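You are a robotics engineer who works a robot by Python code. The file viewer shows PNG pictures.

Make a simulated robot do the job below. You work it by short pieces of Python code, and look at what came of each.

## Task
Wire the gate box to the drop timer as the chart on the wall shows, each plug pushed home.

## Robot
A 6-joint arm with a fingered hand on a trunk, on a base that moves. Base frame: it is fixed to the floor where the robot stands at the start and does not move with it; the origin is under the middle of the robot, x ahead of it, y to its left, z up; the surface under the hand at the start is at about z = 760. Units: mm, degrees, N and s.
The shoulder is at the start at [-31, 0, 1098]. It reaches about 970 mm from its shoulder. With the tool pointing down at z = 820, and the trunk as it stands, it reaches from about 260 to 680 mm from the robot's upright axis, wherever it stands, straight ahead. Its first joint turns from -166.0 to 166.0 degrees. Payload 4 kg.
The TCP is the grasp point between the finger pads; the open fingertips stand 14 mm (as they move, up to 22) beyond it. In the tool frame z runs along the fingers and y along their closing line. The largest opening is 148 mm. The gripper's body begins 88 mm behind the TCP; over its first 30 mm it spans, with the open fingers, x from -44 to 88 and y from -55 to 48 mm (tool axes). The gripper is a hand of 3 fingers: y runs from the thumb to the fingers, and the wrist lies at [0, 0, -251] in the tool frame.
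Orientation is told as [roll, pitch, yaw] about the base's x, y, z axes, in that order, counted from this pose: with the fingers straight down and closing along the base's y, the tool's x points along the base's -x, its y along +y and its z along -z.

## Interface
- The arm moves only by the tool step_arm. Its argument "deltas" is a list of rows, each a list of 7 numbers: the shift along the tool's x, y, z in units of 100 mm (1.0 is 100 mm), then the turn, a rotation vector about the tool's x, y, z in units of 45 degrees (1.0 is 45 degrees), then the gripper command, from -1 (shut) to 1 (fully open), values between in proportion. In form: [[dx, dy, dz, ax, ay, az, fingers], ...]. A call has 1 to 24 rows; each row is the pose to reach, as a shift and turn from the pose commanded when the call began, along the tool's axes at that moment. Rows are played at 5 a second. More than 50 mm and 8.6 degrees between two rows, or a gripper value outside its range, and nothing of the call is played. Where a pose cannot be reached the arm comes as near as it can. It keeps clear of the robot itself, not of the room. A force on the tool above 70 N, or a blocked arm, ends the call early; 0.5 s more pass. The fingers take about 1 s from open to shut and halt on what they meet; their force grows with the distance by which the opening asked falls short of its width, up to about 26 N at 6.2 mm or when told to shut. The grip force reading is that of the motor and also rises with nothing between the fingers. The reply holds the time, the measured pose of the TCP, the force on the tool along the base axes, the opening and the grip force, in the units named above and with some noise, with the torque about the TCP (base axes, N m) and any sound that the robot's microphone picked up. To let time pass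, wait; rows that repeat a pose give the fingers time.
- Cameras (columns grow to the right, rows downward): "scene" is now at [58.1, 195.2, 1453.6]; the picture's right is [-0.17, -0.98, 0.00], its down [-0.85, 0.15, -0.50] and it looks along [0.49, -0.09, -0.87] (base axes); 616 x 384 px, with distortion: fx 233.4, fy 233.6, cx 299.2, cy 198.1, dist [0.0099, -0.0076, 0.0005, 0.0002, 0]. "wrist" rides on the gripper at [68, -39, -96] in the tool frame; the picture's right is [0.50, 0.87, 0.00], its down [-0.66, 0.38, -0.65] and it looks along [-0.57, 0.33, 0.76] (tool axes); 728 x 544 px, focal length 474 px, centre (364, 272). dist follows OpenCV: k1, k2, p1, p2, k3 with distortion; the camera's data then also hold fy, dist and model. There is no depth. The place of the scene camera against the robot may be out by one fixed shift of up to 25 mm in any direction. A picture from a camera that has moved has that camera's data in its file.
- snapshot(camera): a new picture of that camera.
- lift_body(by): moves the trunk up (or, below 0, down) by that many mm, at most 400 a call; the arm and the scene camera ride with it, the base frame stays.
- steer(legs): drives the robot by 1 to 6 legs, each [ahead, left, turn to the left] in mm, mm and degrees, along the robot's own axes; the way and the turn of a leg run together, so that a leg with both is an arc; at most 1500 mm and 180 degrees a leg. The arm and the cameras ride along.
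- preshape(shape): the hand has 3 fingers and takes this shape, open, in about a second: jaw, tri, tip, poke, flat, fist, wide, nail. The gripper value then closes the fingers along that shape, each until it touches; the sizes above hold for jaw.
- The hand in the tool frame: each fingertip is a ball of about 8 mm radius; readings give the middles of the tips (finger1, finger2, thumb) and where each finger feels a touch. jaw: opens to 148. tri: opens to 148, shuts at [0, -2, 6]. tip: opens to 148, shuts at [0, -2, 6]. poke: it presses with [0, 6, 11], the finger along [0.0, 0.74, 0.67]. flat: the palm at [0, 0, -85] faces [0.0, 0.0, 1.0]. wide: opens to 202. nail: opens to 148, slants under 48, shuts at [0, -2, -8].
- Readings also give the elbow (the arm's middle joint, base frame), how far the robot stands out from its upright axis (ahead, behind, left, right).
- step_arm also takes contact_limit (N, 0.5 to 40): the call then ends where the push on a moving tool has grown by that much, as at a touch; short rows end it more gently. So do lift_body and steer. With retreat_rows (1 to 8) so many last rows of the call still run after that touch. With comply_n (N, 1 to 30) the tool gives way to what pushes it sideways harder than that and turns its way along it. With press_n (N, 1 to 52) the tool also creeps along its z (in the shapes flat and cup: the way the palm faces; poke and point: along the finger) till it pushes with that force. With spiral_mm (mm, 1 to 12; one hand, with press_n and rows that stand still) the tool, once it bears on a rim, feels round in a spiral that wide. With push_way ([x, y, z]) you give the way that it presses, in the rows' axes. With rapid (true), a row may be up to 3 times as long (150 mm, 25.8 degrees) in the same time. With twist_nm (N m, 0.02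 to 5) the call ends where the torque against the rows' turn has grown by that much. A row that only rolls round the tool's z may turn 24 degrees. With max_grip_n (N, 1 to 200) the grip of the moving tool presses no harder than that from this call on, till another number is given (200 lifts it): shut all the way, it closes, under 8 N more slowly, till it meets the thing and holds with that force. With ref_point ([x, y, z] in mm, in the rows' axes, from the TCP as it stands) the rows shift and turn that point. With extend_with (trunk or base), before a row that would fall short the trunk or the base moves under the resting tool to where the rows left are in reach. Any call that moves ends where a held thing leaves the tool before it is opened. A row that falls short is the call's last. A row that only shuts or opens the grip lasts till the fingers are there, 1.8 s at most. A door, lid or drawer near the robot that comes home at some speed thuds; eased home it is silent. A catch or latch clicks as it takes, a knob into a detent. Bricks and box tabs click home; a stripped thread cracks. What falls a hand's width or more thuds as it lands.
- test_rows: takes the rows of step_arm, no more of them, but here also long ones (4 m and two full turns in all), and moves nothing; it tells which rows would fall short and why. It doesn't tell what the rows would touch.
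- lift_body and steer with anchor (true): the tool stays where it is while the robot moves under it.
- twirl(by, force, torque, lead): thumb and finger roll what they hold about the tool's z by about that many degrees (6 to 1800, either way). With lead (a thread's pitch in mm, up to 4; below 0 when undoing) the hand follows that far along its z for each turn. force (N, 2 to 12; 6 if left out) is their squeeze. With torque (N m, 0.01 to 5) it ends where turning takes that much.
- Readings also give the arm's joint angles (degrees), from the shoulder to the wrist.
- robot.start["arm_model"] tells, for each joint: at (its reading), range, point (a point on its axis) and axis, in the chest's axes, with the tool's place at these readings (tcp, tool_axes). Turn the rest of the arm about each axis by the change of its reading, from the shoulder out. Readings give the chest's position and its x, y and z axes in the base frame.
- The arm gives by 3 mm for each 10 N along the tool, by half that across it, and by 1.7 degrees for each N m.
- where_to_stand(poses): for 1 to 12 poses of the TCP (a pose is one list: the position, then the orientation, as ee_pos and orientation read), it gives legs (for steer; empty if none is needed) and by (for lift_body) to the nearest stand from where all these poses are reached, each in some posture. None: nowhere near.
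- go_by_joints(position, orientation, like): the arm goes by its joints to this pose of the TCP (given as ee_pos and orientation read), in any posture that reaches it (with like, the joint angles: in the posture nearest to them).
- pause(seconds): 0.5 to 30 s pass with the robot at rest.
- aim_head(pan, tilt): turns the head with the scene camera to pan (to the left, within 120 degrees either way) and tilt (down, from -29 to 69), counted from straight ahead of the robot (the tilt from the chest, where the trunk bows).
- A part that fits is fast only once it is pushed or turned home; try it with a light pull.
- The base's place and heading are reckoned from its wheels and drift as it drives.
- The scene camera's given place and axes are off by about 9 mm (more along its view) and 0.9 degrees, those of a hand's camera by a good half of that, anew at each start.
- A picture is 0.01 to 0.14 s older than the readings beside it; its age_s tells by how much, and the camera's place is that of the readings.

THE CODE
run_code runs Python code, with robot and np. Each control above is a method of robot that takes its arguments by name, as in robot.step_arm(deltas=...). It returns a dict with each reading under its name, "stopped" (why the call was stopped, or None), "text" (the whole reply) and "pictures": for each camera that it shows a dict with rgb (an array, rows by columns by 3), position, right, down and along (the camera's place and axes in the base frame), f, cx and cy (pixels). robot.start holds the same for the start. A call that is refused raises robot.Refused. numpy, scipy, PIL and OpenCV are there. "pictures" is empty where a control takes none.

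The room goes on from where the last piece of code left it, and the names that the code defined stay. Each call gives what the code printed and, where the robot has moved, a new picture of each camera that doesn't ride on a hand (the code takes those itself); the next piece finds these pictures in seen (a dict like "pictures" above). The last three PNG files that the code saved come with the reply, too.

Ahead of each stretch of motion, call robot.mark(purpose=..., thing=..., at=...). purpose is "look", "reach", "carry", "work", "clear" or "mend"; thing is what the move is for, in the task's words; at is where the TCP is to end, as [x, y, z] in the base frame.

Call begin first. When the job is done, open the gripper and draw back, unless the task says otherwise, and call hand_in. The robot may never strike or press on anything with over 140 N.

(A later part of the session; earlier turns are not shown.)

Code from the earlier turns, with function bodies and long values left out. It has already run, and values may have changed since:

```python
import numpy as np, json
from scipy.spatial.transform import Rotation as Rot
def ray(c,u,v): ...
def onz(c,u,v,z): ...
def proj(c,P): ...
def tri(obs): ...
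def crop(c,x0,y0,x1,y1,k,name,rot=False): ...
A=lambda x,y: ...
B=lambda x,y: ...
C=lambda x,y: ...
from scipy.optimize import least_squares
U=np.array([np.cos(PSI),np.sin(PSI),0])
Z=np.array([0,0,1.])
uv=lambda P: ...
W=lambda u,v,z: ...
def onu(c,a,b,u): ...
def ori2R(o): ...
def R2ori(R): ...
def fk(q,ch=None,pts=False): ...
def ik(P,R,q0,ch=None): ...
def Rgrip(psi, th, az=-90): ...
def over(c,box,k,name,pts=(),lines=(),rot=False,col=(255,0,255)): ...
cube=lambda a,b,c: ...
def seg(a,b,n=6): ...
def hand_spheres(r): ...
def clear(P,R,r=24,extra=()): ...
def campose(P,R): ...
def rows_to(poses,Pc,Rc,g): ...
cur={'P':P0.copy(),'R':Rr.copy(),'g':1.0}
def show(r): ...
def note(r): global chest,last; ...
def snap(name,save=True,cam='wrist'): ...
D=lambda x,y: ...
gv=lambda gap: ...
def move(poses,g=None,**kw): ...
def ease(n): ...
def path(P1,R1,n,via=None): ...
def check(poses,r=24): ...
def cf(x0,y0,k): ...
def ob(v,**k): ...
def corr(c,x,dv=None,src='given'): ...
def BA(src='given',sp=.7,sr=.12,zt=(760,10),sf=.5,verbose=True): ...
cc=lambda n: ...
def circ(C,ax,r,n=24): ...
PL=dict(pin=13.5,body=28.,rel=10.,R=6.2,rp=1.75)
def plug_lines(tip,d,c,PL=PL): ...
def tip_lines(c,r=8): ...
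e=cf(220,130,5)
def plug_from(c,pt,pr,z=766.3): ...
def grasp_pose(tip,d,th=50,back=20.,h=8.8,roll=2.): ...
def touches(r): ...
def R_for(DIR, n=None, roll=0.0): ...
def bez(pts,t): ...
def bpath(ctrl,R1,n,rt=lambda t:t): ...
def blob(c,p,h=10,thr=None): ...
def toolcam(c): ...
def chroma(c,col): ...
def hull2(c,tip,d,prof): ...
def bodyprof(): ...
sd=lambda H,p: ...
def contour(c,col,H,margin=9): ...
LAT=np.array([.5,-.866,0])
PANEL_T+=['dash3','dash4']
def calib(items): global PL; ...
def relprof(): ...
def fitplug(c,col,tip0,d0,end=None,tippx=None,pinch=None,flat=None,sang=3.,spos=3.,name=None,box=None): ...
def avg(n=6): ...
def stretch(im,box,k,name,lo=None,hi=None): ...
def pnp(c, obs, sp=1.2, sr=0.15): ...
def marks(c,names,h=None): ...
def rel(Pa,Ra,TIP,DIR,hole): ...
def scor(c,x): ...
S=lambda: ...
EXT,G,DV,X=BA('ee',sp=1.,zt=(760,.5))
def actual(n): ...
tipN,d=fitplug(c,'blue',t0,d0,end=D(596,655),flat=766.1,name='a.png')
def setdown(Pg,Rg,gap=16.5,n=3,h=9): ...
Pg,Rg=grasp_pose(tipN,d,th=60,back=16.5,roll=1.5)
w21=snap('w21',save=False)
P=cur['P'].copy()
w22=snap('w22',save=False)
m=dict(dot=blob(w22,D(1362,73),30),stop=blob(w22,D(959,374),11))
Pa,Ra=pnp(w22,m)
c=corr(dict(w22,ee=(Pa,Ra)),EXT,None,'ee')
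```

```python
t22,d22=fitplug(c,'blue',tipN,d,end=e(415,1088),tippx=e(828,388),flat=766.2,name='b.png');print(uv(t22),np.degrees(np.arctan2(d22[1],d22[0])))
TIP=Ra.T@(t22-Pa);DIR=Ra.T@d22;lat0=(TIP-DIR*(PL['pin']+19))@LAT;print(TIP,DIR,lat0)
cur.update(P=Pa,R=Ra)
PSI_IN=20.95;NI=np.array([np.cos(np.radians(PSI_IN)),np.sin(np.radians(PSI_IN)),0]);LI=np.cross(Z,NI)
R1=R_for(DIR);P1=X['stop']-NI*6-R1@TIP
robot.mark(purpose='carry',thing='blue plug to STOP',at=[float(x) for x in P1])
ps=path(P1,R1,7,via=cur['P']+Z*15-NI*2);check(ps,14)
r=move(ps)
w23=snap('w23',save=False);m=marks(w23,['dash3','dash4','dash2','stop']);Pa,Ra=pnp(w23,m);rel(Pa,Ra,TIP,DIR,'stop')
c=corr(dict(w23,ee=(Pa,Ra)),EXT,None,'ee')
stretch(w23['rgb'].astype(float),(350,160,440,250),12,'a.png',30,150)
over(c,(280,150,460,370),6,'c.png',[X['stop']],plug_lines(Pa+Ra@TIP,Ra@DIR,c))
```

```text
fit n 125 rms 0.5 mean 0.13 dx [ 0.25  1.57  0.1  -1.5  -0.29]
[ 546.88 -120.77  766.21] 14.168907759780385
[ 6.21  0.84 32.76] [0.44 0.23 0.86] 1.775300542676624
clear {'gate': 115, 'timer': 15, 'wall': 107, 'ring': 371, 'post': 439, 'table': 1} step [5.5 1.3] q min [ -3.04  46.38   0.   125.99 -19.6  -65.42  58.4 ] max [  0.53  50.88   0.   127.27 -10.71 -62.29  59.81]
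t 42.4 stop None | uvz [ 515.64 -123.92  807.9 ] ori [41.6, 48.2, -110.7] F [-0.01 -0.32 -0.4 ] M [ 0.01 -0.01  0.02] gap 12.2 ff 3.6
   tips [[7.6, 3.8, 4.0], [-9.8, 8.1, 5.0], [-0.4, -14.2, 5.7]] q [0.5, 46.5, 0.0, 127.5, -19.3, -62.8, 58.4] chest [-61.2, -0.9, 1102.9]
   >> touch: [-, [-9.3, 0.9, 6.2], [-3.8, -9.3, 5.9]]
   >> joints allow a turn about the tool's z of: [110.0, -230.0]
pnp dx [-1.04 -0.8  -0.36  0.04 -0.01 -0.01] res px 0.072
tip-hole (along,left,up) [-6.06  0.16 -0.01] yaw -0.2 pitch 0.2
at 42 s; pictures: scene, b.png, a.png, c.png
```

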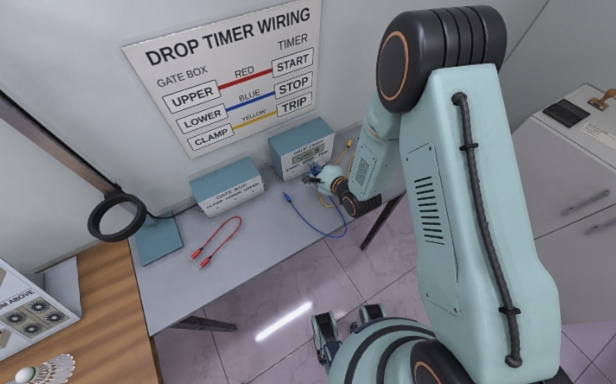

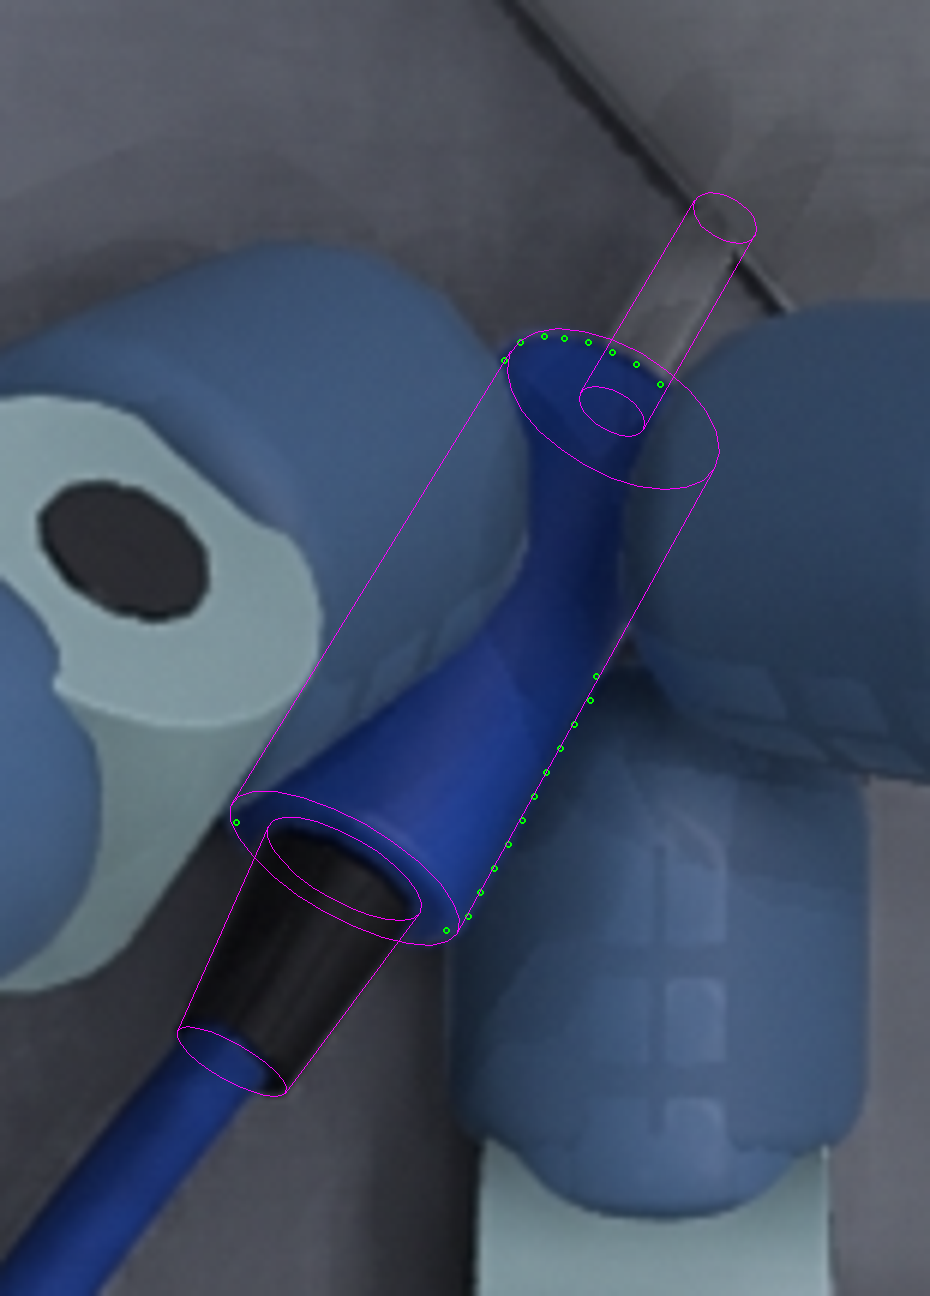

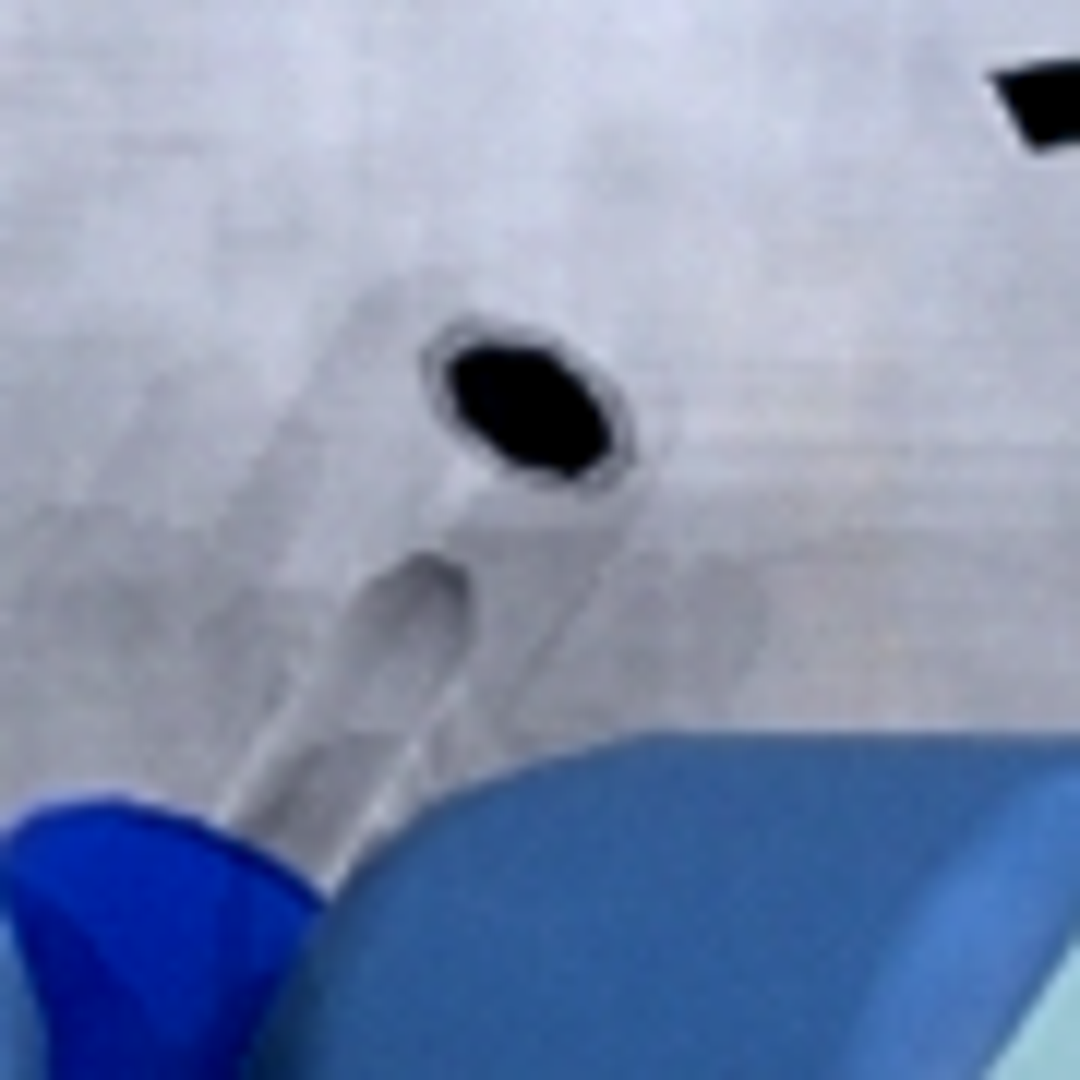

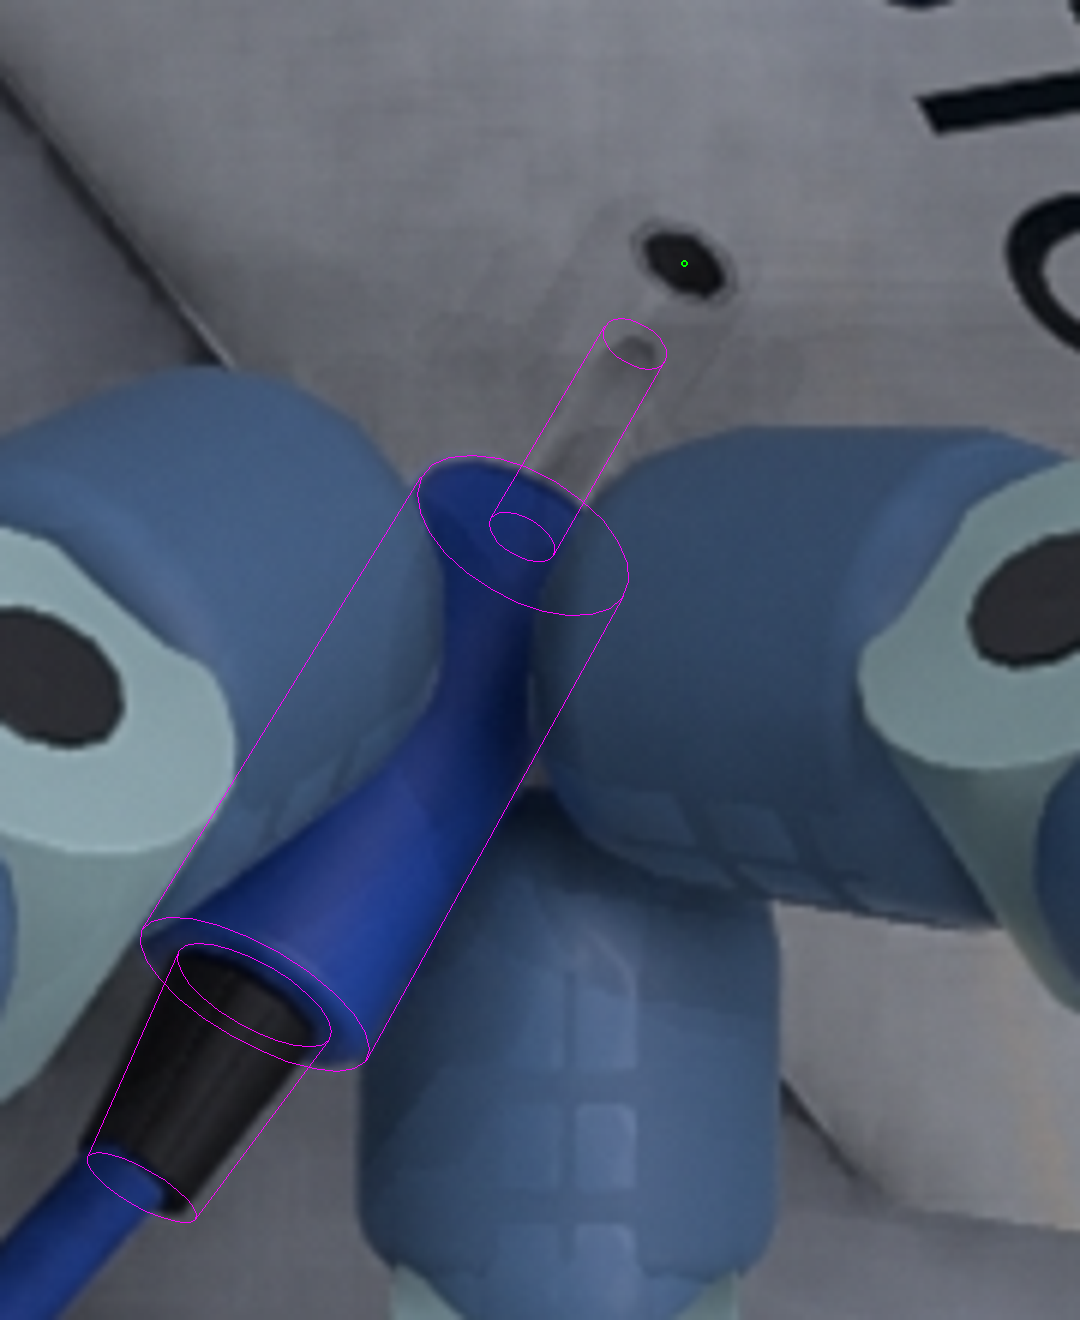

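```python
def look(n,hole,names,TIP,DIR,box=(350,160,440,250)):
    w_=snap(n,save=False);m=marks(w_,names);Pa,Ra=pnp(w_,m);rel(Pa,Ra,TIP,DIR,hole)
    c=corr(dict(w_,ee=(Pa,Ra)),EXT,None,'ee')
    stretch(w_['rgb'].astype(float),box,12,'a.png',30,150)
    over(c,(270,150,450,380),6,'c.png',[X[hole]],plug_lines(Pa+Ra@TIP,Ra@DIR,c))
    return Pa,Ra
cur.update(P=Pa,R=Ra)
robot.mark(purpose='work',thing='blue plug into STOP',at=[float(x) for x in X['stop']+NI*13-Ra@TIP])
P1=X['stop']-Ra@TIP+Z*.2
r=move([(P1+NI*a_,Ra) for a_ in(-3.5,-1.5,-.3,0.3)],contact_limit=1.5)
Pa,Ra=look('w24','stop',['dash3','dash4','dash2'],TIP,DIR)
```

```text
t 43.5 stop stopped in row 3: the force on the tool changed by as much as was asked; the commanded pose now lies on the row's line, as far along as the tool got | uvz [ 519.53 -125.52  808.2 ] ori [41.6, 48.3, -110.7] F [ 0.06  0.73 -0.3 ] M [-0.   -0.01 -0.03] gap 11.6 ff 3.8
   tips [[7.6, 3.8, 4.0], [-7.4, 5.8, 4.2], [-0.3, -12.0, 4.8]] q [0.4, 46.4, 0.0, 126.8, -19.4, -62.1, 58.6] chest [-61.2, -0.9, 1103.0]
   >> joints allow a turn about the tool's z of: [110.0, -230.0]
   >> stopped in row 3: the force on the tool changed by as much as was asked; the commanded pose now lies on the row's line, as far along as the tool got
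pnp dx [-0.71 -0.08  0.23 -0.01 -0.01 -0.01] res px 0.11200000000000002
tip-hole (along,left,up) [-1.6  -0.86  0.91] yaw -0.2 pitch 0.3
at 44 s; pictures: scene, a.png, c.png
```

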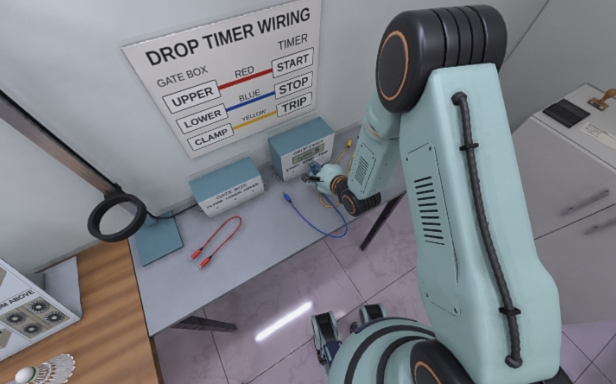

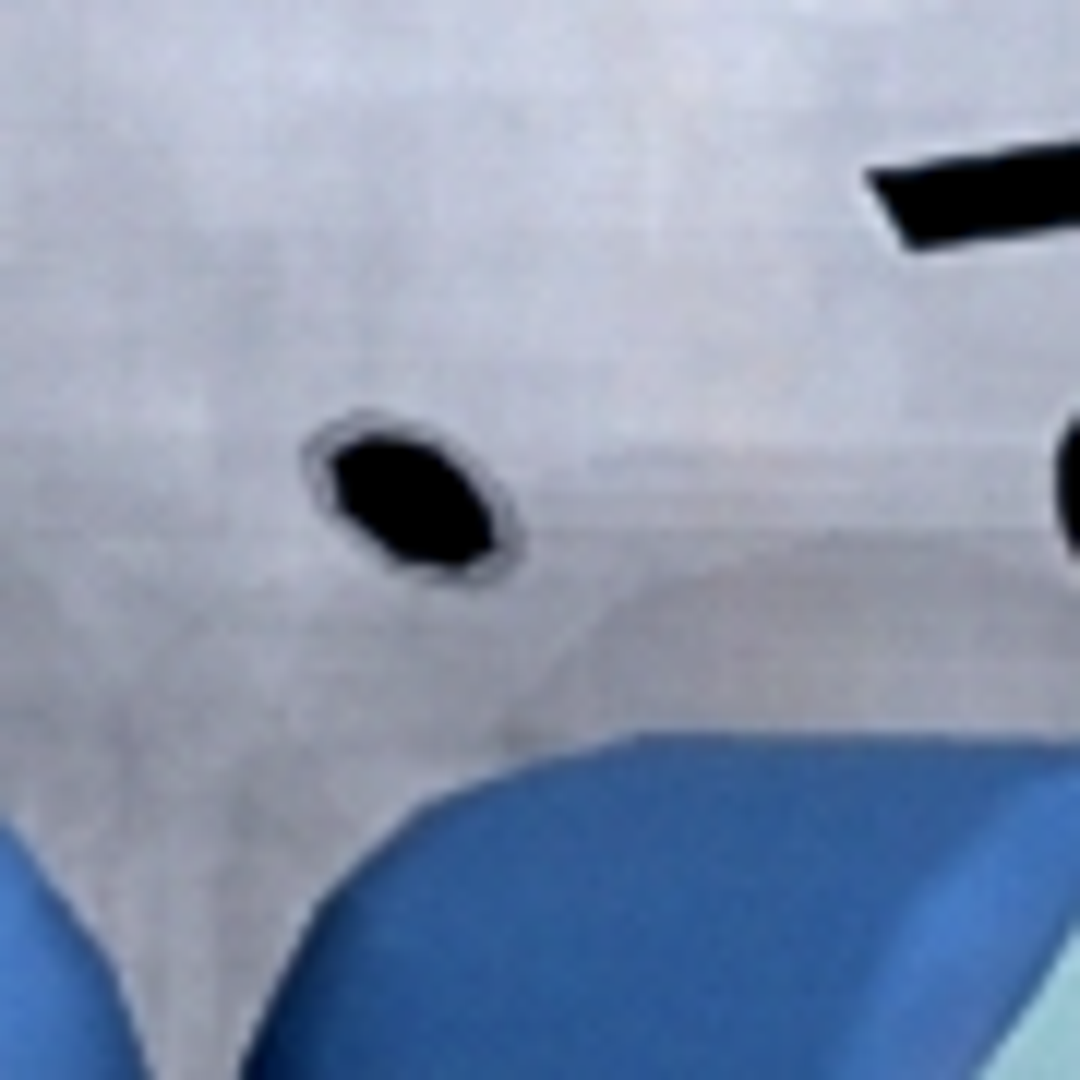

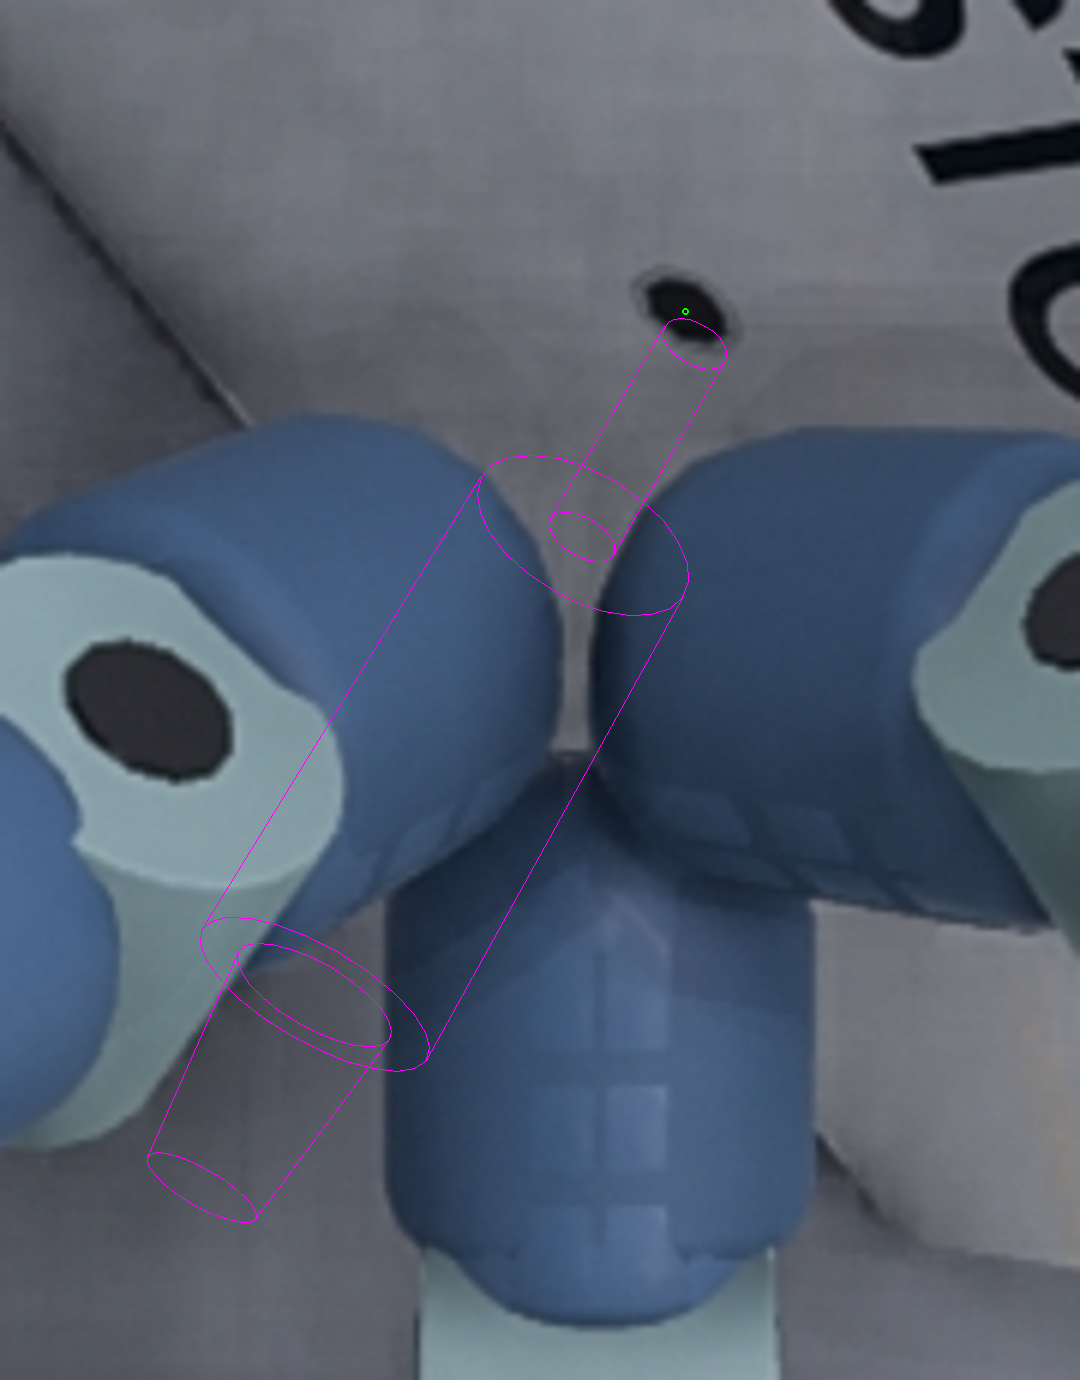

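```python
cur.update(P=Pa,R=Ra)
Pg,Rg=grasp_pose(W(543,-116,766),Rot.from_euler('z',-3,degrees=True).apply(U),th=60,back=20.,roll=1.)
robot.mark(purpose='mend',thing='blue lead, dropped plug',at=[float(x) for x in Pg])
ps=path(Pg+Z*17,Rg,4);check(ps,22)
r=move(ps,g=gv(28),max_grip_n=2.5)
w25=snap('w25')
```

```text
clear {'gate': 126, 'timer': 9, 'wall': 101, 'ring': 369, 'post': 443, 'table': 13} step [5.8 0.7] q min [ -1.14  46.87   0.   126.92 -18.76 -64.97  58.77] max [  0.05  48.38   0.   128.   -16.55 -62.66  59.24]
t 45.0 stop None | uvz [ 507.48 -113.93  796.1 ] ori [40.0, 49.1, -113.7] F [ 0.28 -0.11  0.1 ] M [ 0.02 -0.02 -0.01] gap 27.4 ff 0.1
   tips [[18.8, 10.4, 5.9], [-19.5, 10.5, 5.3], [-0.3, -22.4, 5.4]] q [-1.3, 48.3, 0.0, 128.4, -16.1, -65.2, 58.9] chest [-61.2, -0.8, 1103.0]
   >> joints allow a turn about the tool's z of: [110.0, -230.0]
at 45 s; pictures: scene, w25.png
```

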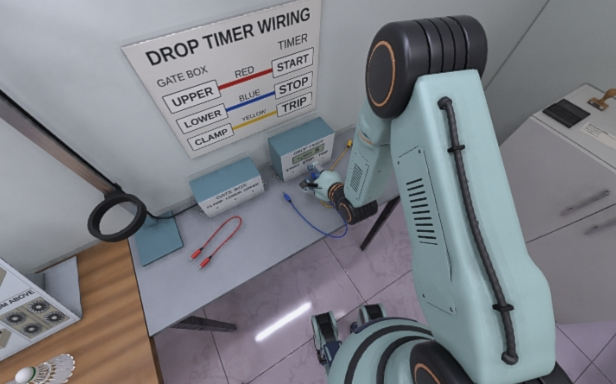

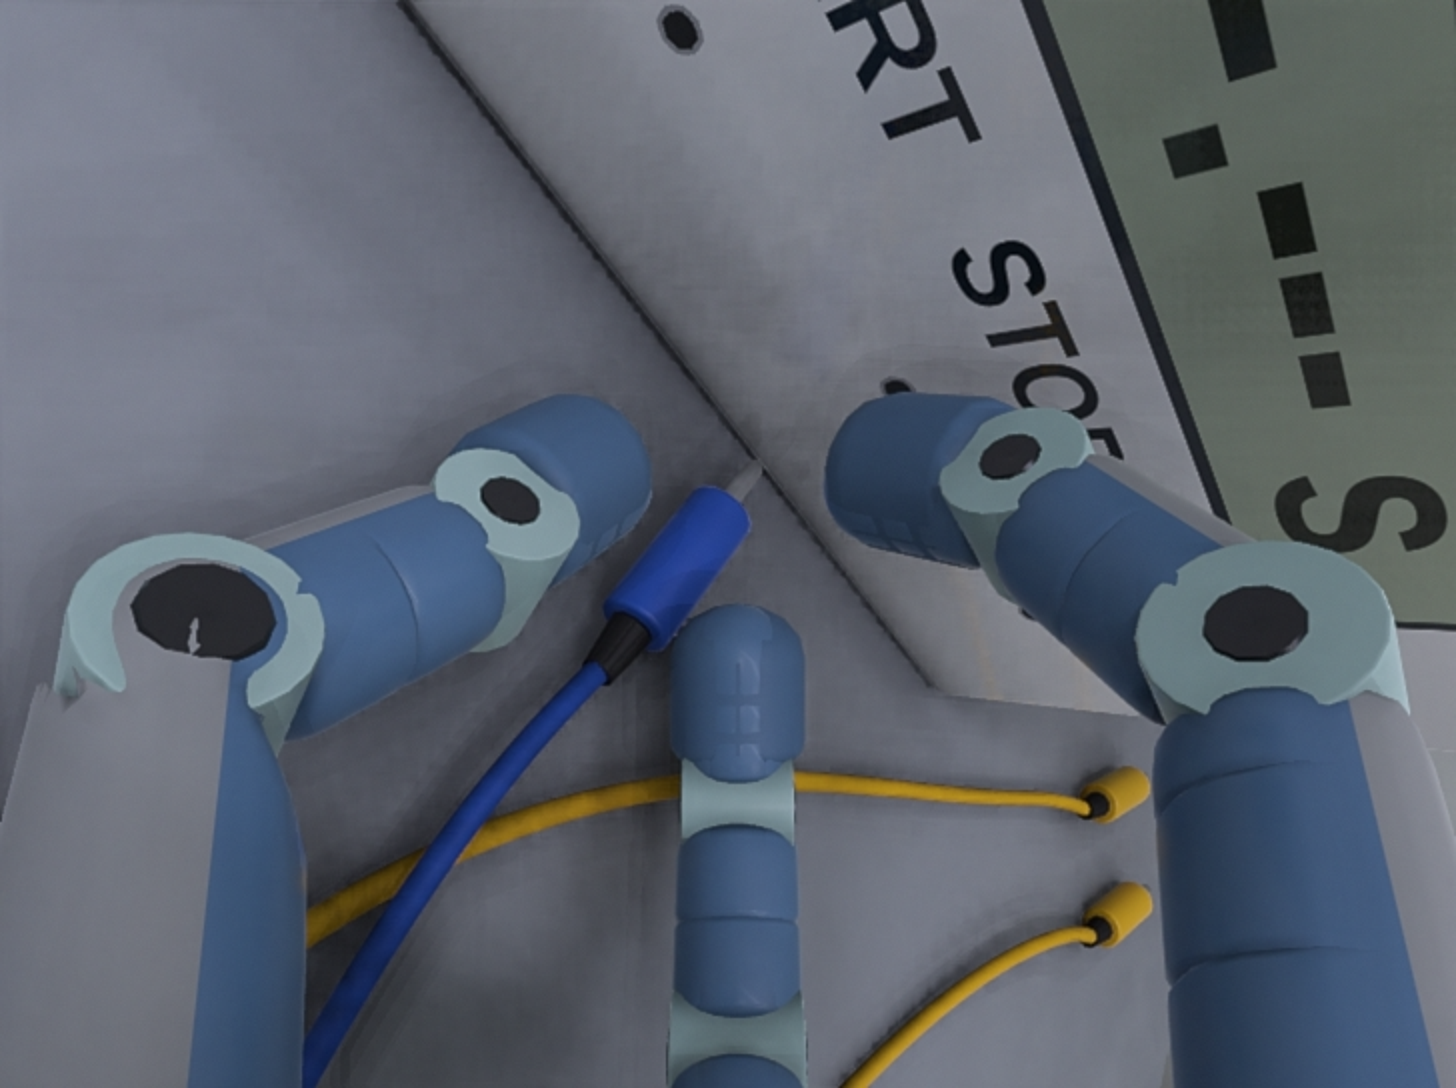

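```python
m=marks(w25,['start','dot','dash2','dash3','dash4']);Pa,Ra=pnp(w25,m);c=corr(dict(w25,ee=(Pa,Ra)),EXT,None,'ee')
t0,d0=plug_from(c,D(760,464),D(598,673))
tipN,d=fitplug(c,'blue',t0,d0,end=D(598,673),flat=766.1);print(uv(tipN),np.degrees(np.arctan2(d[1],d[0])))
cur.update(P=Pa,R=Ra)
Pg,Rg=grasp_pose(tipN,d,th=60,back=19.5,roll=1.);print(uv(Pg))
robot.mark(purpose='mend',thing='blue lead, dropped plug',at=[float(x) for x in Pg])
r=setdown(Pg,Rg,n=3,h=10)
P=cur['P'].copy()
r=move([(P-Z*dz,Rg) for dz in(1.2,2.2,2.4)],g=gv(11),max_grip_n=2.5)
w26=snap('w26',save=False)
m=marks(w26,['stop']);m['dot']=blob(w26,proj(corr(w26,EXT,None,'ee'),X['dot']),30);Pa,Ra=pnp(w26,m);print(uv(Pa))
c=corr(dict(w26,ee=(Pa,Ra)),EXT,None,'ee')
over(c,(220,130,520,400),5,'a.png',[],tip_lines(c));print([uv(Pa+Ra@t) for t in c['tips']])
```

```text
pnp dx [-0.61  0.3  -0.58  0.05  0.01  0.01] res px 0.10800000000000001
plug [ 545.48 -130.19  766.3 ] heading 10.8 len 50.2
fit n 237 rms 0.22 mean -0.24 dx [-0.29  0.15 -0.2  -0.39 -0.06]
[ 545.72 -129.81  766.09] 11.243515254711028
[ 512.33 -124.24  778.94]
t 46.1 stop None | uvz [ 514.06 -123.85  788.8 ] ori [39.8, 49.1, -120.3] F [-0.15  0.17  0.4 ] M [-0.   -0.03  0.01] gap 17.5 ff 0.0
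   tips [[12.7, 7.3, 4.7], [-12.7, 7.9, 5.1], [-0.3, -16.1, 6.1]] q [-3.6, 49.5, 0.0, 127.2, -7.7, -65.3, 59.6] chest [-61.2, -0.9, 1103.0]
   >> joints allow a turn about the tool's z of: [110.0, -230.0]
t 48.1 stop stopped in row 7: the force on the tool changed by as much as was asked; the commanded pose now lies on the row's line, as far along as the tool got | uvz [ 512.88 -124.14  780.5 ] ori [40.0, 49.2, -120.2] F [ 0.84 -0.32  2.8 ] M [-0.09  0.05  0.02] gap 16.9 ff 0.0
   tips [[14.2, 6.7, 6.2], [-12.8, 9.2, 5.4], [-0.3, -16.1, 6.1]] q [-3.6, 51.0, 0.0, 126.3, -7.6, -65.8, 59.4] chest [-61.3, -0.9, 1103.0]
   >> joints allow a turn about the tool's z of: [110.0, -230.0]
   >> stopped in row 7: the force on the tool changed by as much as was asked; the commanded pose now lies on the row's line, as far along as the tool got
t 48.9 stop None | uvz [ 513.4  -124.45  778.1 ] ori [40.0, 49.2, -120.2] F [-0.63  0.03  3.5 ] M [-0.11  0.05  0.  ] gap 14.1 ff 2.7
   tips [[9.7, 4.7, 3.6], [-8.2, 7.7, 3.7], [-0.4, -14.1, 4.9]] q [-3.7, 51.3, 0.0, 126.2, -7.5, -66.1, 59.3] chest [-61.4, -1.0, 1103.0]
   >> touch: [-, [-8.5, 2.1, 5.8], [-4.3, -8.7, 6.2]]
   >> joints allow a turn about the tool's z of: [110.0, -230.0]
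Traceback (most recent call last):
  File "code47", line 12, in <module>
    m=marks(w26,['stop']);m['dot']=blob(w26,proj(corr(w26,EXT,None,'ee'),X['dot']),30);Pa,Ra=pnp(w26,m);print(uv(Pa))
                                   ~~~~^^^^^^^^^^^^^^^^^^^^^^^^^^^^^^^^^^^^^^^^^^^^^^^
  File "code31", line 7, in blob
    lo=np.percentile(g,3);hi=np.percentile(g,80);w=np.clip((lo+.6*(hi-lo)-g)/(.35*(hi-lo)),0,1)
IndexError: index -1 is out of bounds for axis 0 with size 0
at 49 s; pictures: scene
```

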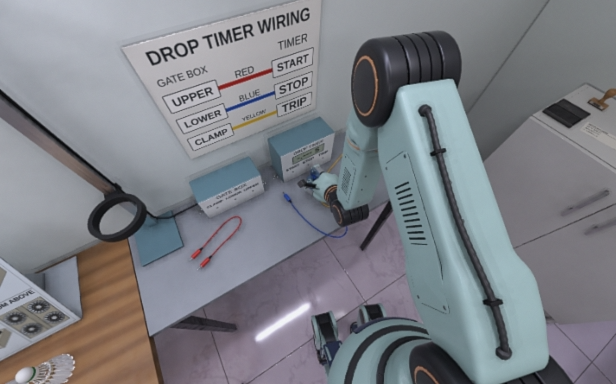

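```python
m=marks(w26,['stop']);Pa,Ra=pnp(w26,m);print(uv(Pa))
c=corr(dict(w26,ee=(Pa,Ra)),EXT,None,'ee')
over(c,(0,0,728,544),2,'b.png',[],tip_lines(c));over(c,(220,130,520,400),5,'a.png',[],tip_lines(c));print([uv(Pa+Ra@t) for t in c['tips']])
for az in(150,-90):
    ee=np.array([np.cos(np.radians(az)),np.sin(np.radians(az)),0]);print(uv(Pa+Ra@(ee*47+[0,0,-38.5])),uv(Pa+Ra@(ee*27+[0,0,-13])))
print([uv(onz(c,*D(*p),762)) for p in((350,1020),(500,900),(670,820),(810,780),(1100,740))])
c=cc('w25');print([uv(onz(c,*D(*p),762)) for p in((320,930),(400,885),(500,835),(670,788),(810,782))])
```

```text
pnp dx [-0.38  0.15 -0.77 -0.    0.01  0.  ] res px 0.024
[ 513.1  -124.18  777.33]
[array([ 521.59, -124.94,  784.85]), array([ 512.86, -134.99,  772.51]), array([ 515.66, -112.3 ,  768.66])]
[ 461.83 -156.74  775.67] [ 491.44 -144.14  771.81]
[475.45 -76.49 776.87] [499.26 -98.04 772.5 ]
[array([ 452.04, -108.3 ,  762.  ]), array([ 467.89, -120.06,  762.  ]), array([ 485.43, -142.08,  762.  ]), array([ 501.95, -169.59,  762.  ]), array([ 556.32, -281.84,  762.  ])]
[array([ 450.42, -107.69,  762.  ]), array([ 458.98, -114.28,  762.  ]), array([ 470.74, -124.41,  762.  ]), array([ 491.56, -150.57,  762.  ]), array([ 510.39, -184.56,  762.  ])]
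at 49 s; pictures: b.png, a.png
```

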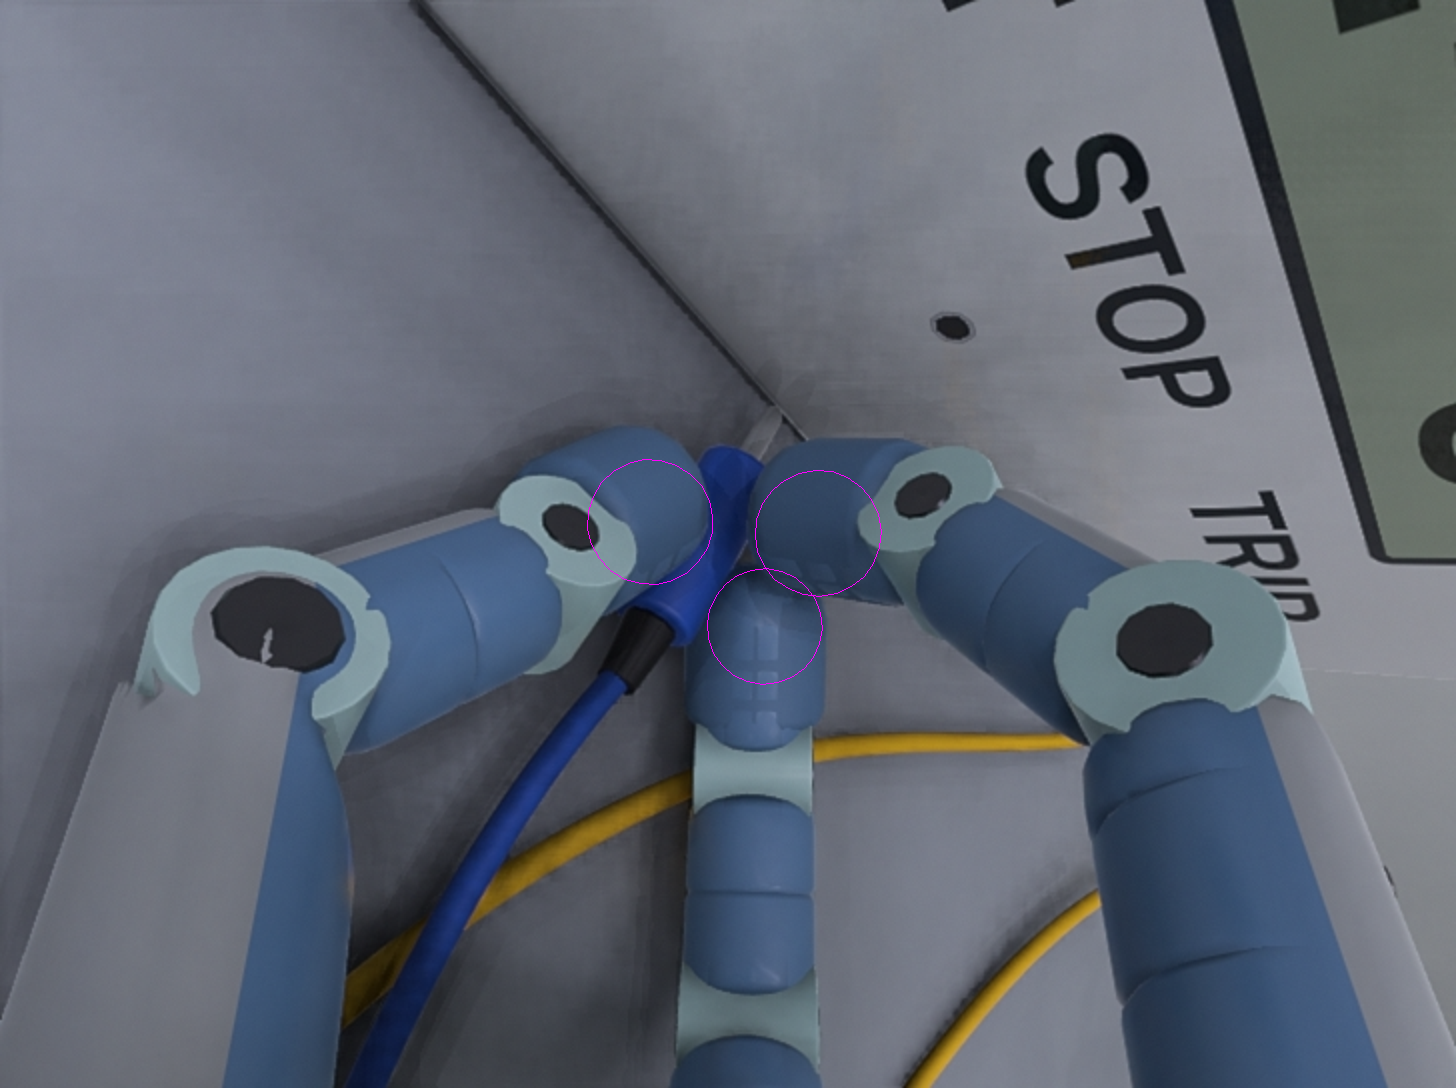

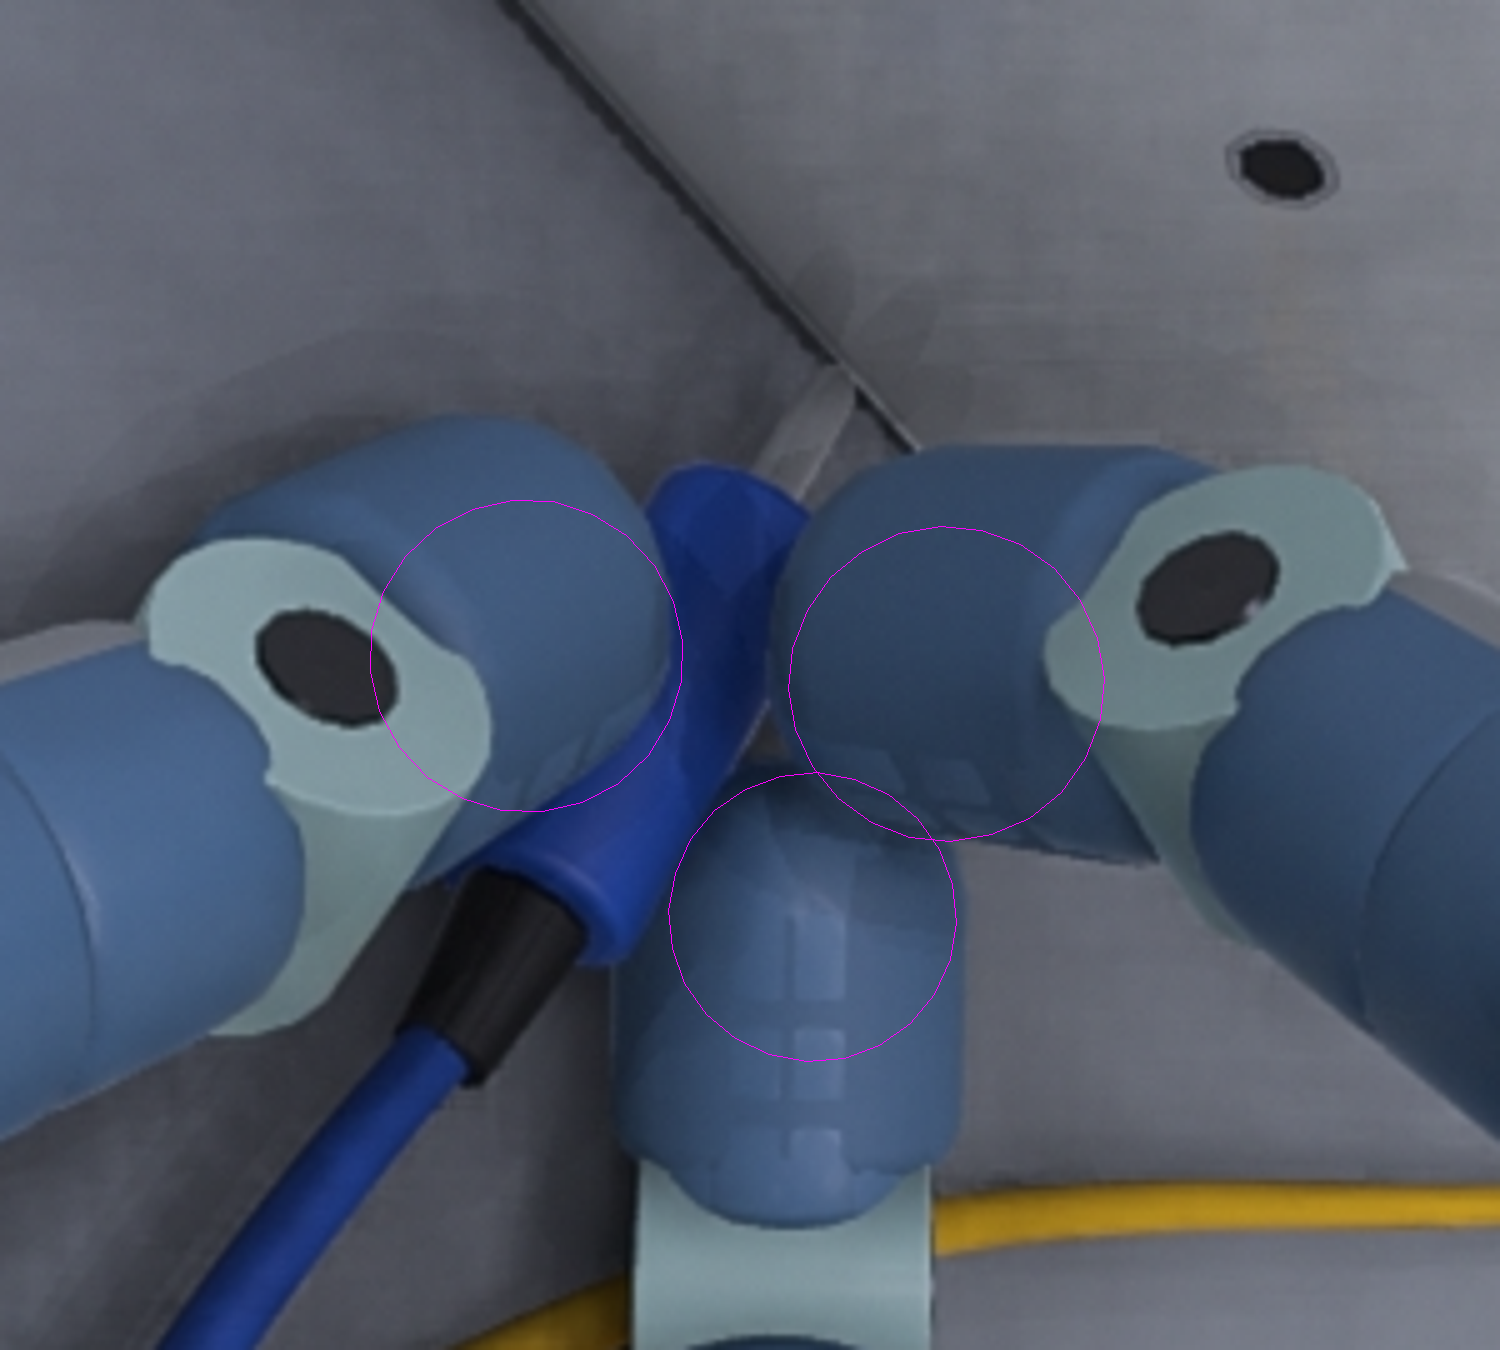

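```python
def blob(c,p,h=10,thr=None):
    from scipy import ndimage as ni
    x,y=int(round(p[0])),int(round(p[1]));G_=np.pad(c['rgb'].astype(float).mean(2),60,mode='edge');g=G_[y+60-h:y+61+h,x+60-h:x+61+h]
    lo=np.percentile(g,3);hi=np.percentile(g,80);w=np.clip((lo+.6*(hi-lo)-g)/(.35*(hi-lo)),0,1)
    lab,n=ni.label(w>0);yy,xx=np.mgrid[-h:h+1,-h:h+1]
    k=min(range(1,n+1),key=lambda k:((xx**2+yy**2)[lab==k]).min()-.01*(lab==k).sum());w=w*(lab==k)
    return np.array([x+(w*xx).sum()/w.sum(),y+(w*yy).sum()/w.sum()])
def pnp(c,obs,sp=1.2,sr=.15):
    P,R=c['ee']
    if not obs: print('pnp: no marks');return P,R
    def un(x): return P+x[:3],Rot.from_rotvec(np.radians(x[3:])).as_matrix()@R
    def f(x):
        k=corr(dict(c,ee=un(x)),EXT,None,'ee');return np.concatenate([(proj(k,X[n])-np.array(p))/.4 for n,p in obs.items()]+[x[:3]/sp,x[3:]/sr])
    r=least_squares(f,np.zeros(6));print('pnp',list(obs),'dx',r.x,'res px',(np.abs(r.fun[:-6]).max()*.4).round(2));return un(r.x)
c=corr(dict(w26,ee=(Pa,Ra)),EXT,None,'ee')
tipN,d=fitplug(c,'blue',tipN,d,end=e(440,1055),flat=766.1);print(uv(tipN),np.degrees(np.arctan2(d[1],d[0])))
cur.update(P=Pa,R=Ra)
Pg,Rg=grasp_pose(tipN,d,th=52,back=19.5,roll=1.5);print(uv(Pg))
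r=move(path(Pg+Z*3,Rg,3),g=gv(17))
r=move([(Pg+Z*dz,Rg) for dz in(2,1,0,-1,-2,-3)],contact_limit=2.5);cur['R']=Rg
P=cur['P'].copy()
r=move([(P-Z*dz,Rg) for dz in(1.2,2.,2.2)],g=gv(11),max_grip_n=2.5)
w27=snap('w27',save=False)
m=marks(w27,['stop']);Pa,Ra=pnp(w27,m);print(uv(Pa))
c=corr(dict(w27,ee=(Pa,Ra)),EXT,None,'ee')
over(c,(220,130,520,400),5,'a.png',[],tip_lines(c));print([uv(Pa+Ra@t) for t in c['tips']],[uv(Pa+Ra@t) for t in r.get('touch',[]) if t])
```

```text
fit n 128 rms 0.49 mean 0.05 dx [-0.4   1.66  0.   -1.04 -0.19]
[ 546.04 -127.52  766.09] 12.302646292624999
[ 513.94 -122.88  778.99]
t 50.1 stop None | uvz [ 514.78 -123.37  781.8 ] ori [31.1, 44.0, -125.5] F [0.4  0.49 0.1 ] M [ 0.02 -0.01  0.02] gap 16.8 ff 0.0
   tips [[13.8, 7.4, 6.1], [-15.5, 7.6, 5.1], [-0.3, -16.7, 6.1]] q [-3.6, 46.1, 0.0, 125.5, -9.4, -52.3, 61.1] chest [-61.2, -0.9, 1102.9]
   >> joints allow a turn about the tool's z of: [110.0, -230.0]
t 51.7 stop stopped in row 4: the force on the tool changed by as much as was asked; the commanded pose now lies on the row's line, as far along as the tool got | uvz [ 515.33 -123.05  779.9 ] ori [31.2, 43.8, -125.8] F [-0.75 -0.57  1.4 ] M [-0.04  0.   -0.01] gap 16.4 ff 0.0
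   tips [[13.8, 7.4, 6.1], [-14.1, 8.2, 6.2], [-0.3, -16.7, 6.1]] q [-3.6, 46.4, 0.0, 125.3, -9.3, -52.4, 61.0] chest [-61.3, -0.9, 1102.9]
   >> joints allow a turn about the tool's z of: [110.0, -230.0]
   >> stopped in row 4: the force on the tool changed by as much as was asked; the commanded pose now lies on the row's line, as far along as the tool got
t 52.7 stop None | uvz [ 514.08 -124.07  777.  ] ori [31.2, 43.8, -125.8] F [0.13 0.06 1.4 ] M [-0.02  0.02  0.01] gap 13.6 ff 2.1
   tips [[10.3, 5.9, 3.8], [-9.7, 7.3, 5.1], [1.1, -14.3, 5.1]] q [-3.5, 46.7, 0.0, 125.2, -9.3, -52.6, 61.0] chest [-61.3, -0.9, 1102.9]
   >> touch: [-, [-9.3, 1.5, 6.1], [-4.6, -9.6, 7.6]]
   >> joints allow a turn about the tool's z of: [110.0, -230.0]
pnp ['stop'] dx [ 0.54  0.38  0.47 -0.   -0.    0.  ] res px 0.02
[ 514.72 -123.91  777.47]
[array([ 524.9 , -125.64,  784.46]), array([ 514.07, -134.96,  770.34]), array([ 516.95, -110.99,  769.73])] [array([ 514.11, -129.62,  767.83]), array([ 516.25, -117.8 ,  766.  ])]
at 53 s; pictures: scene, a.png
```

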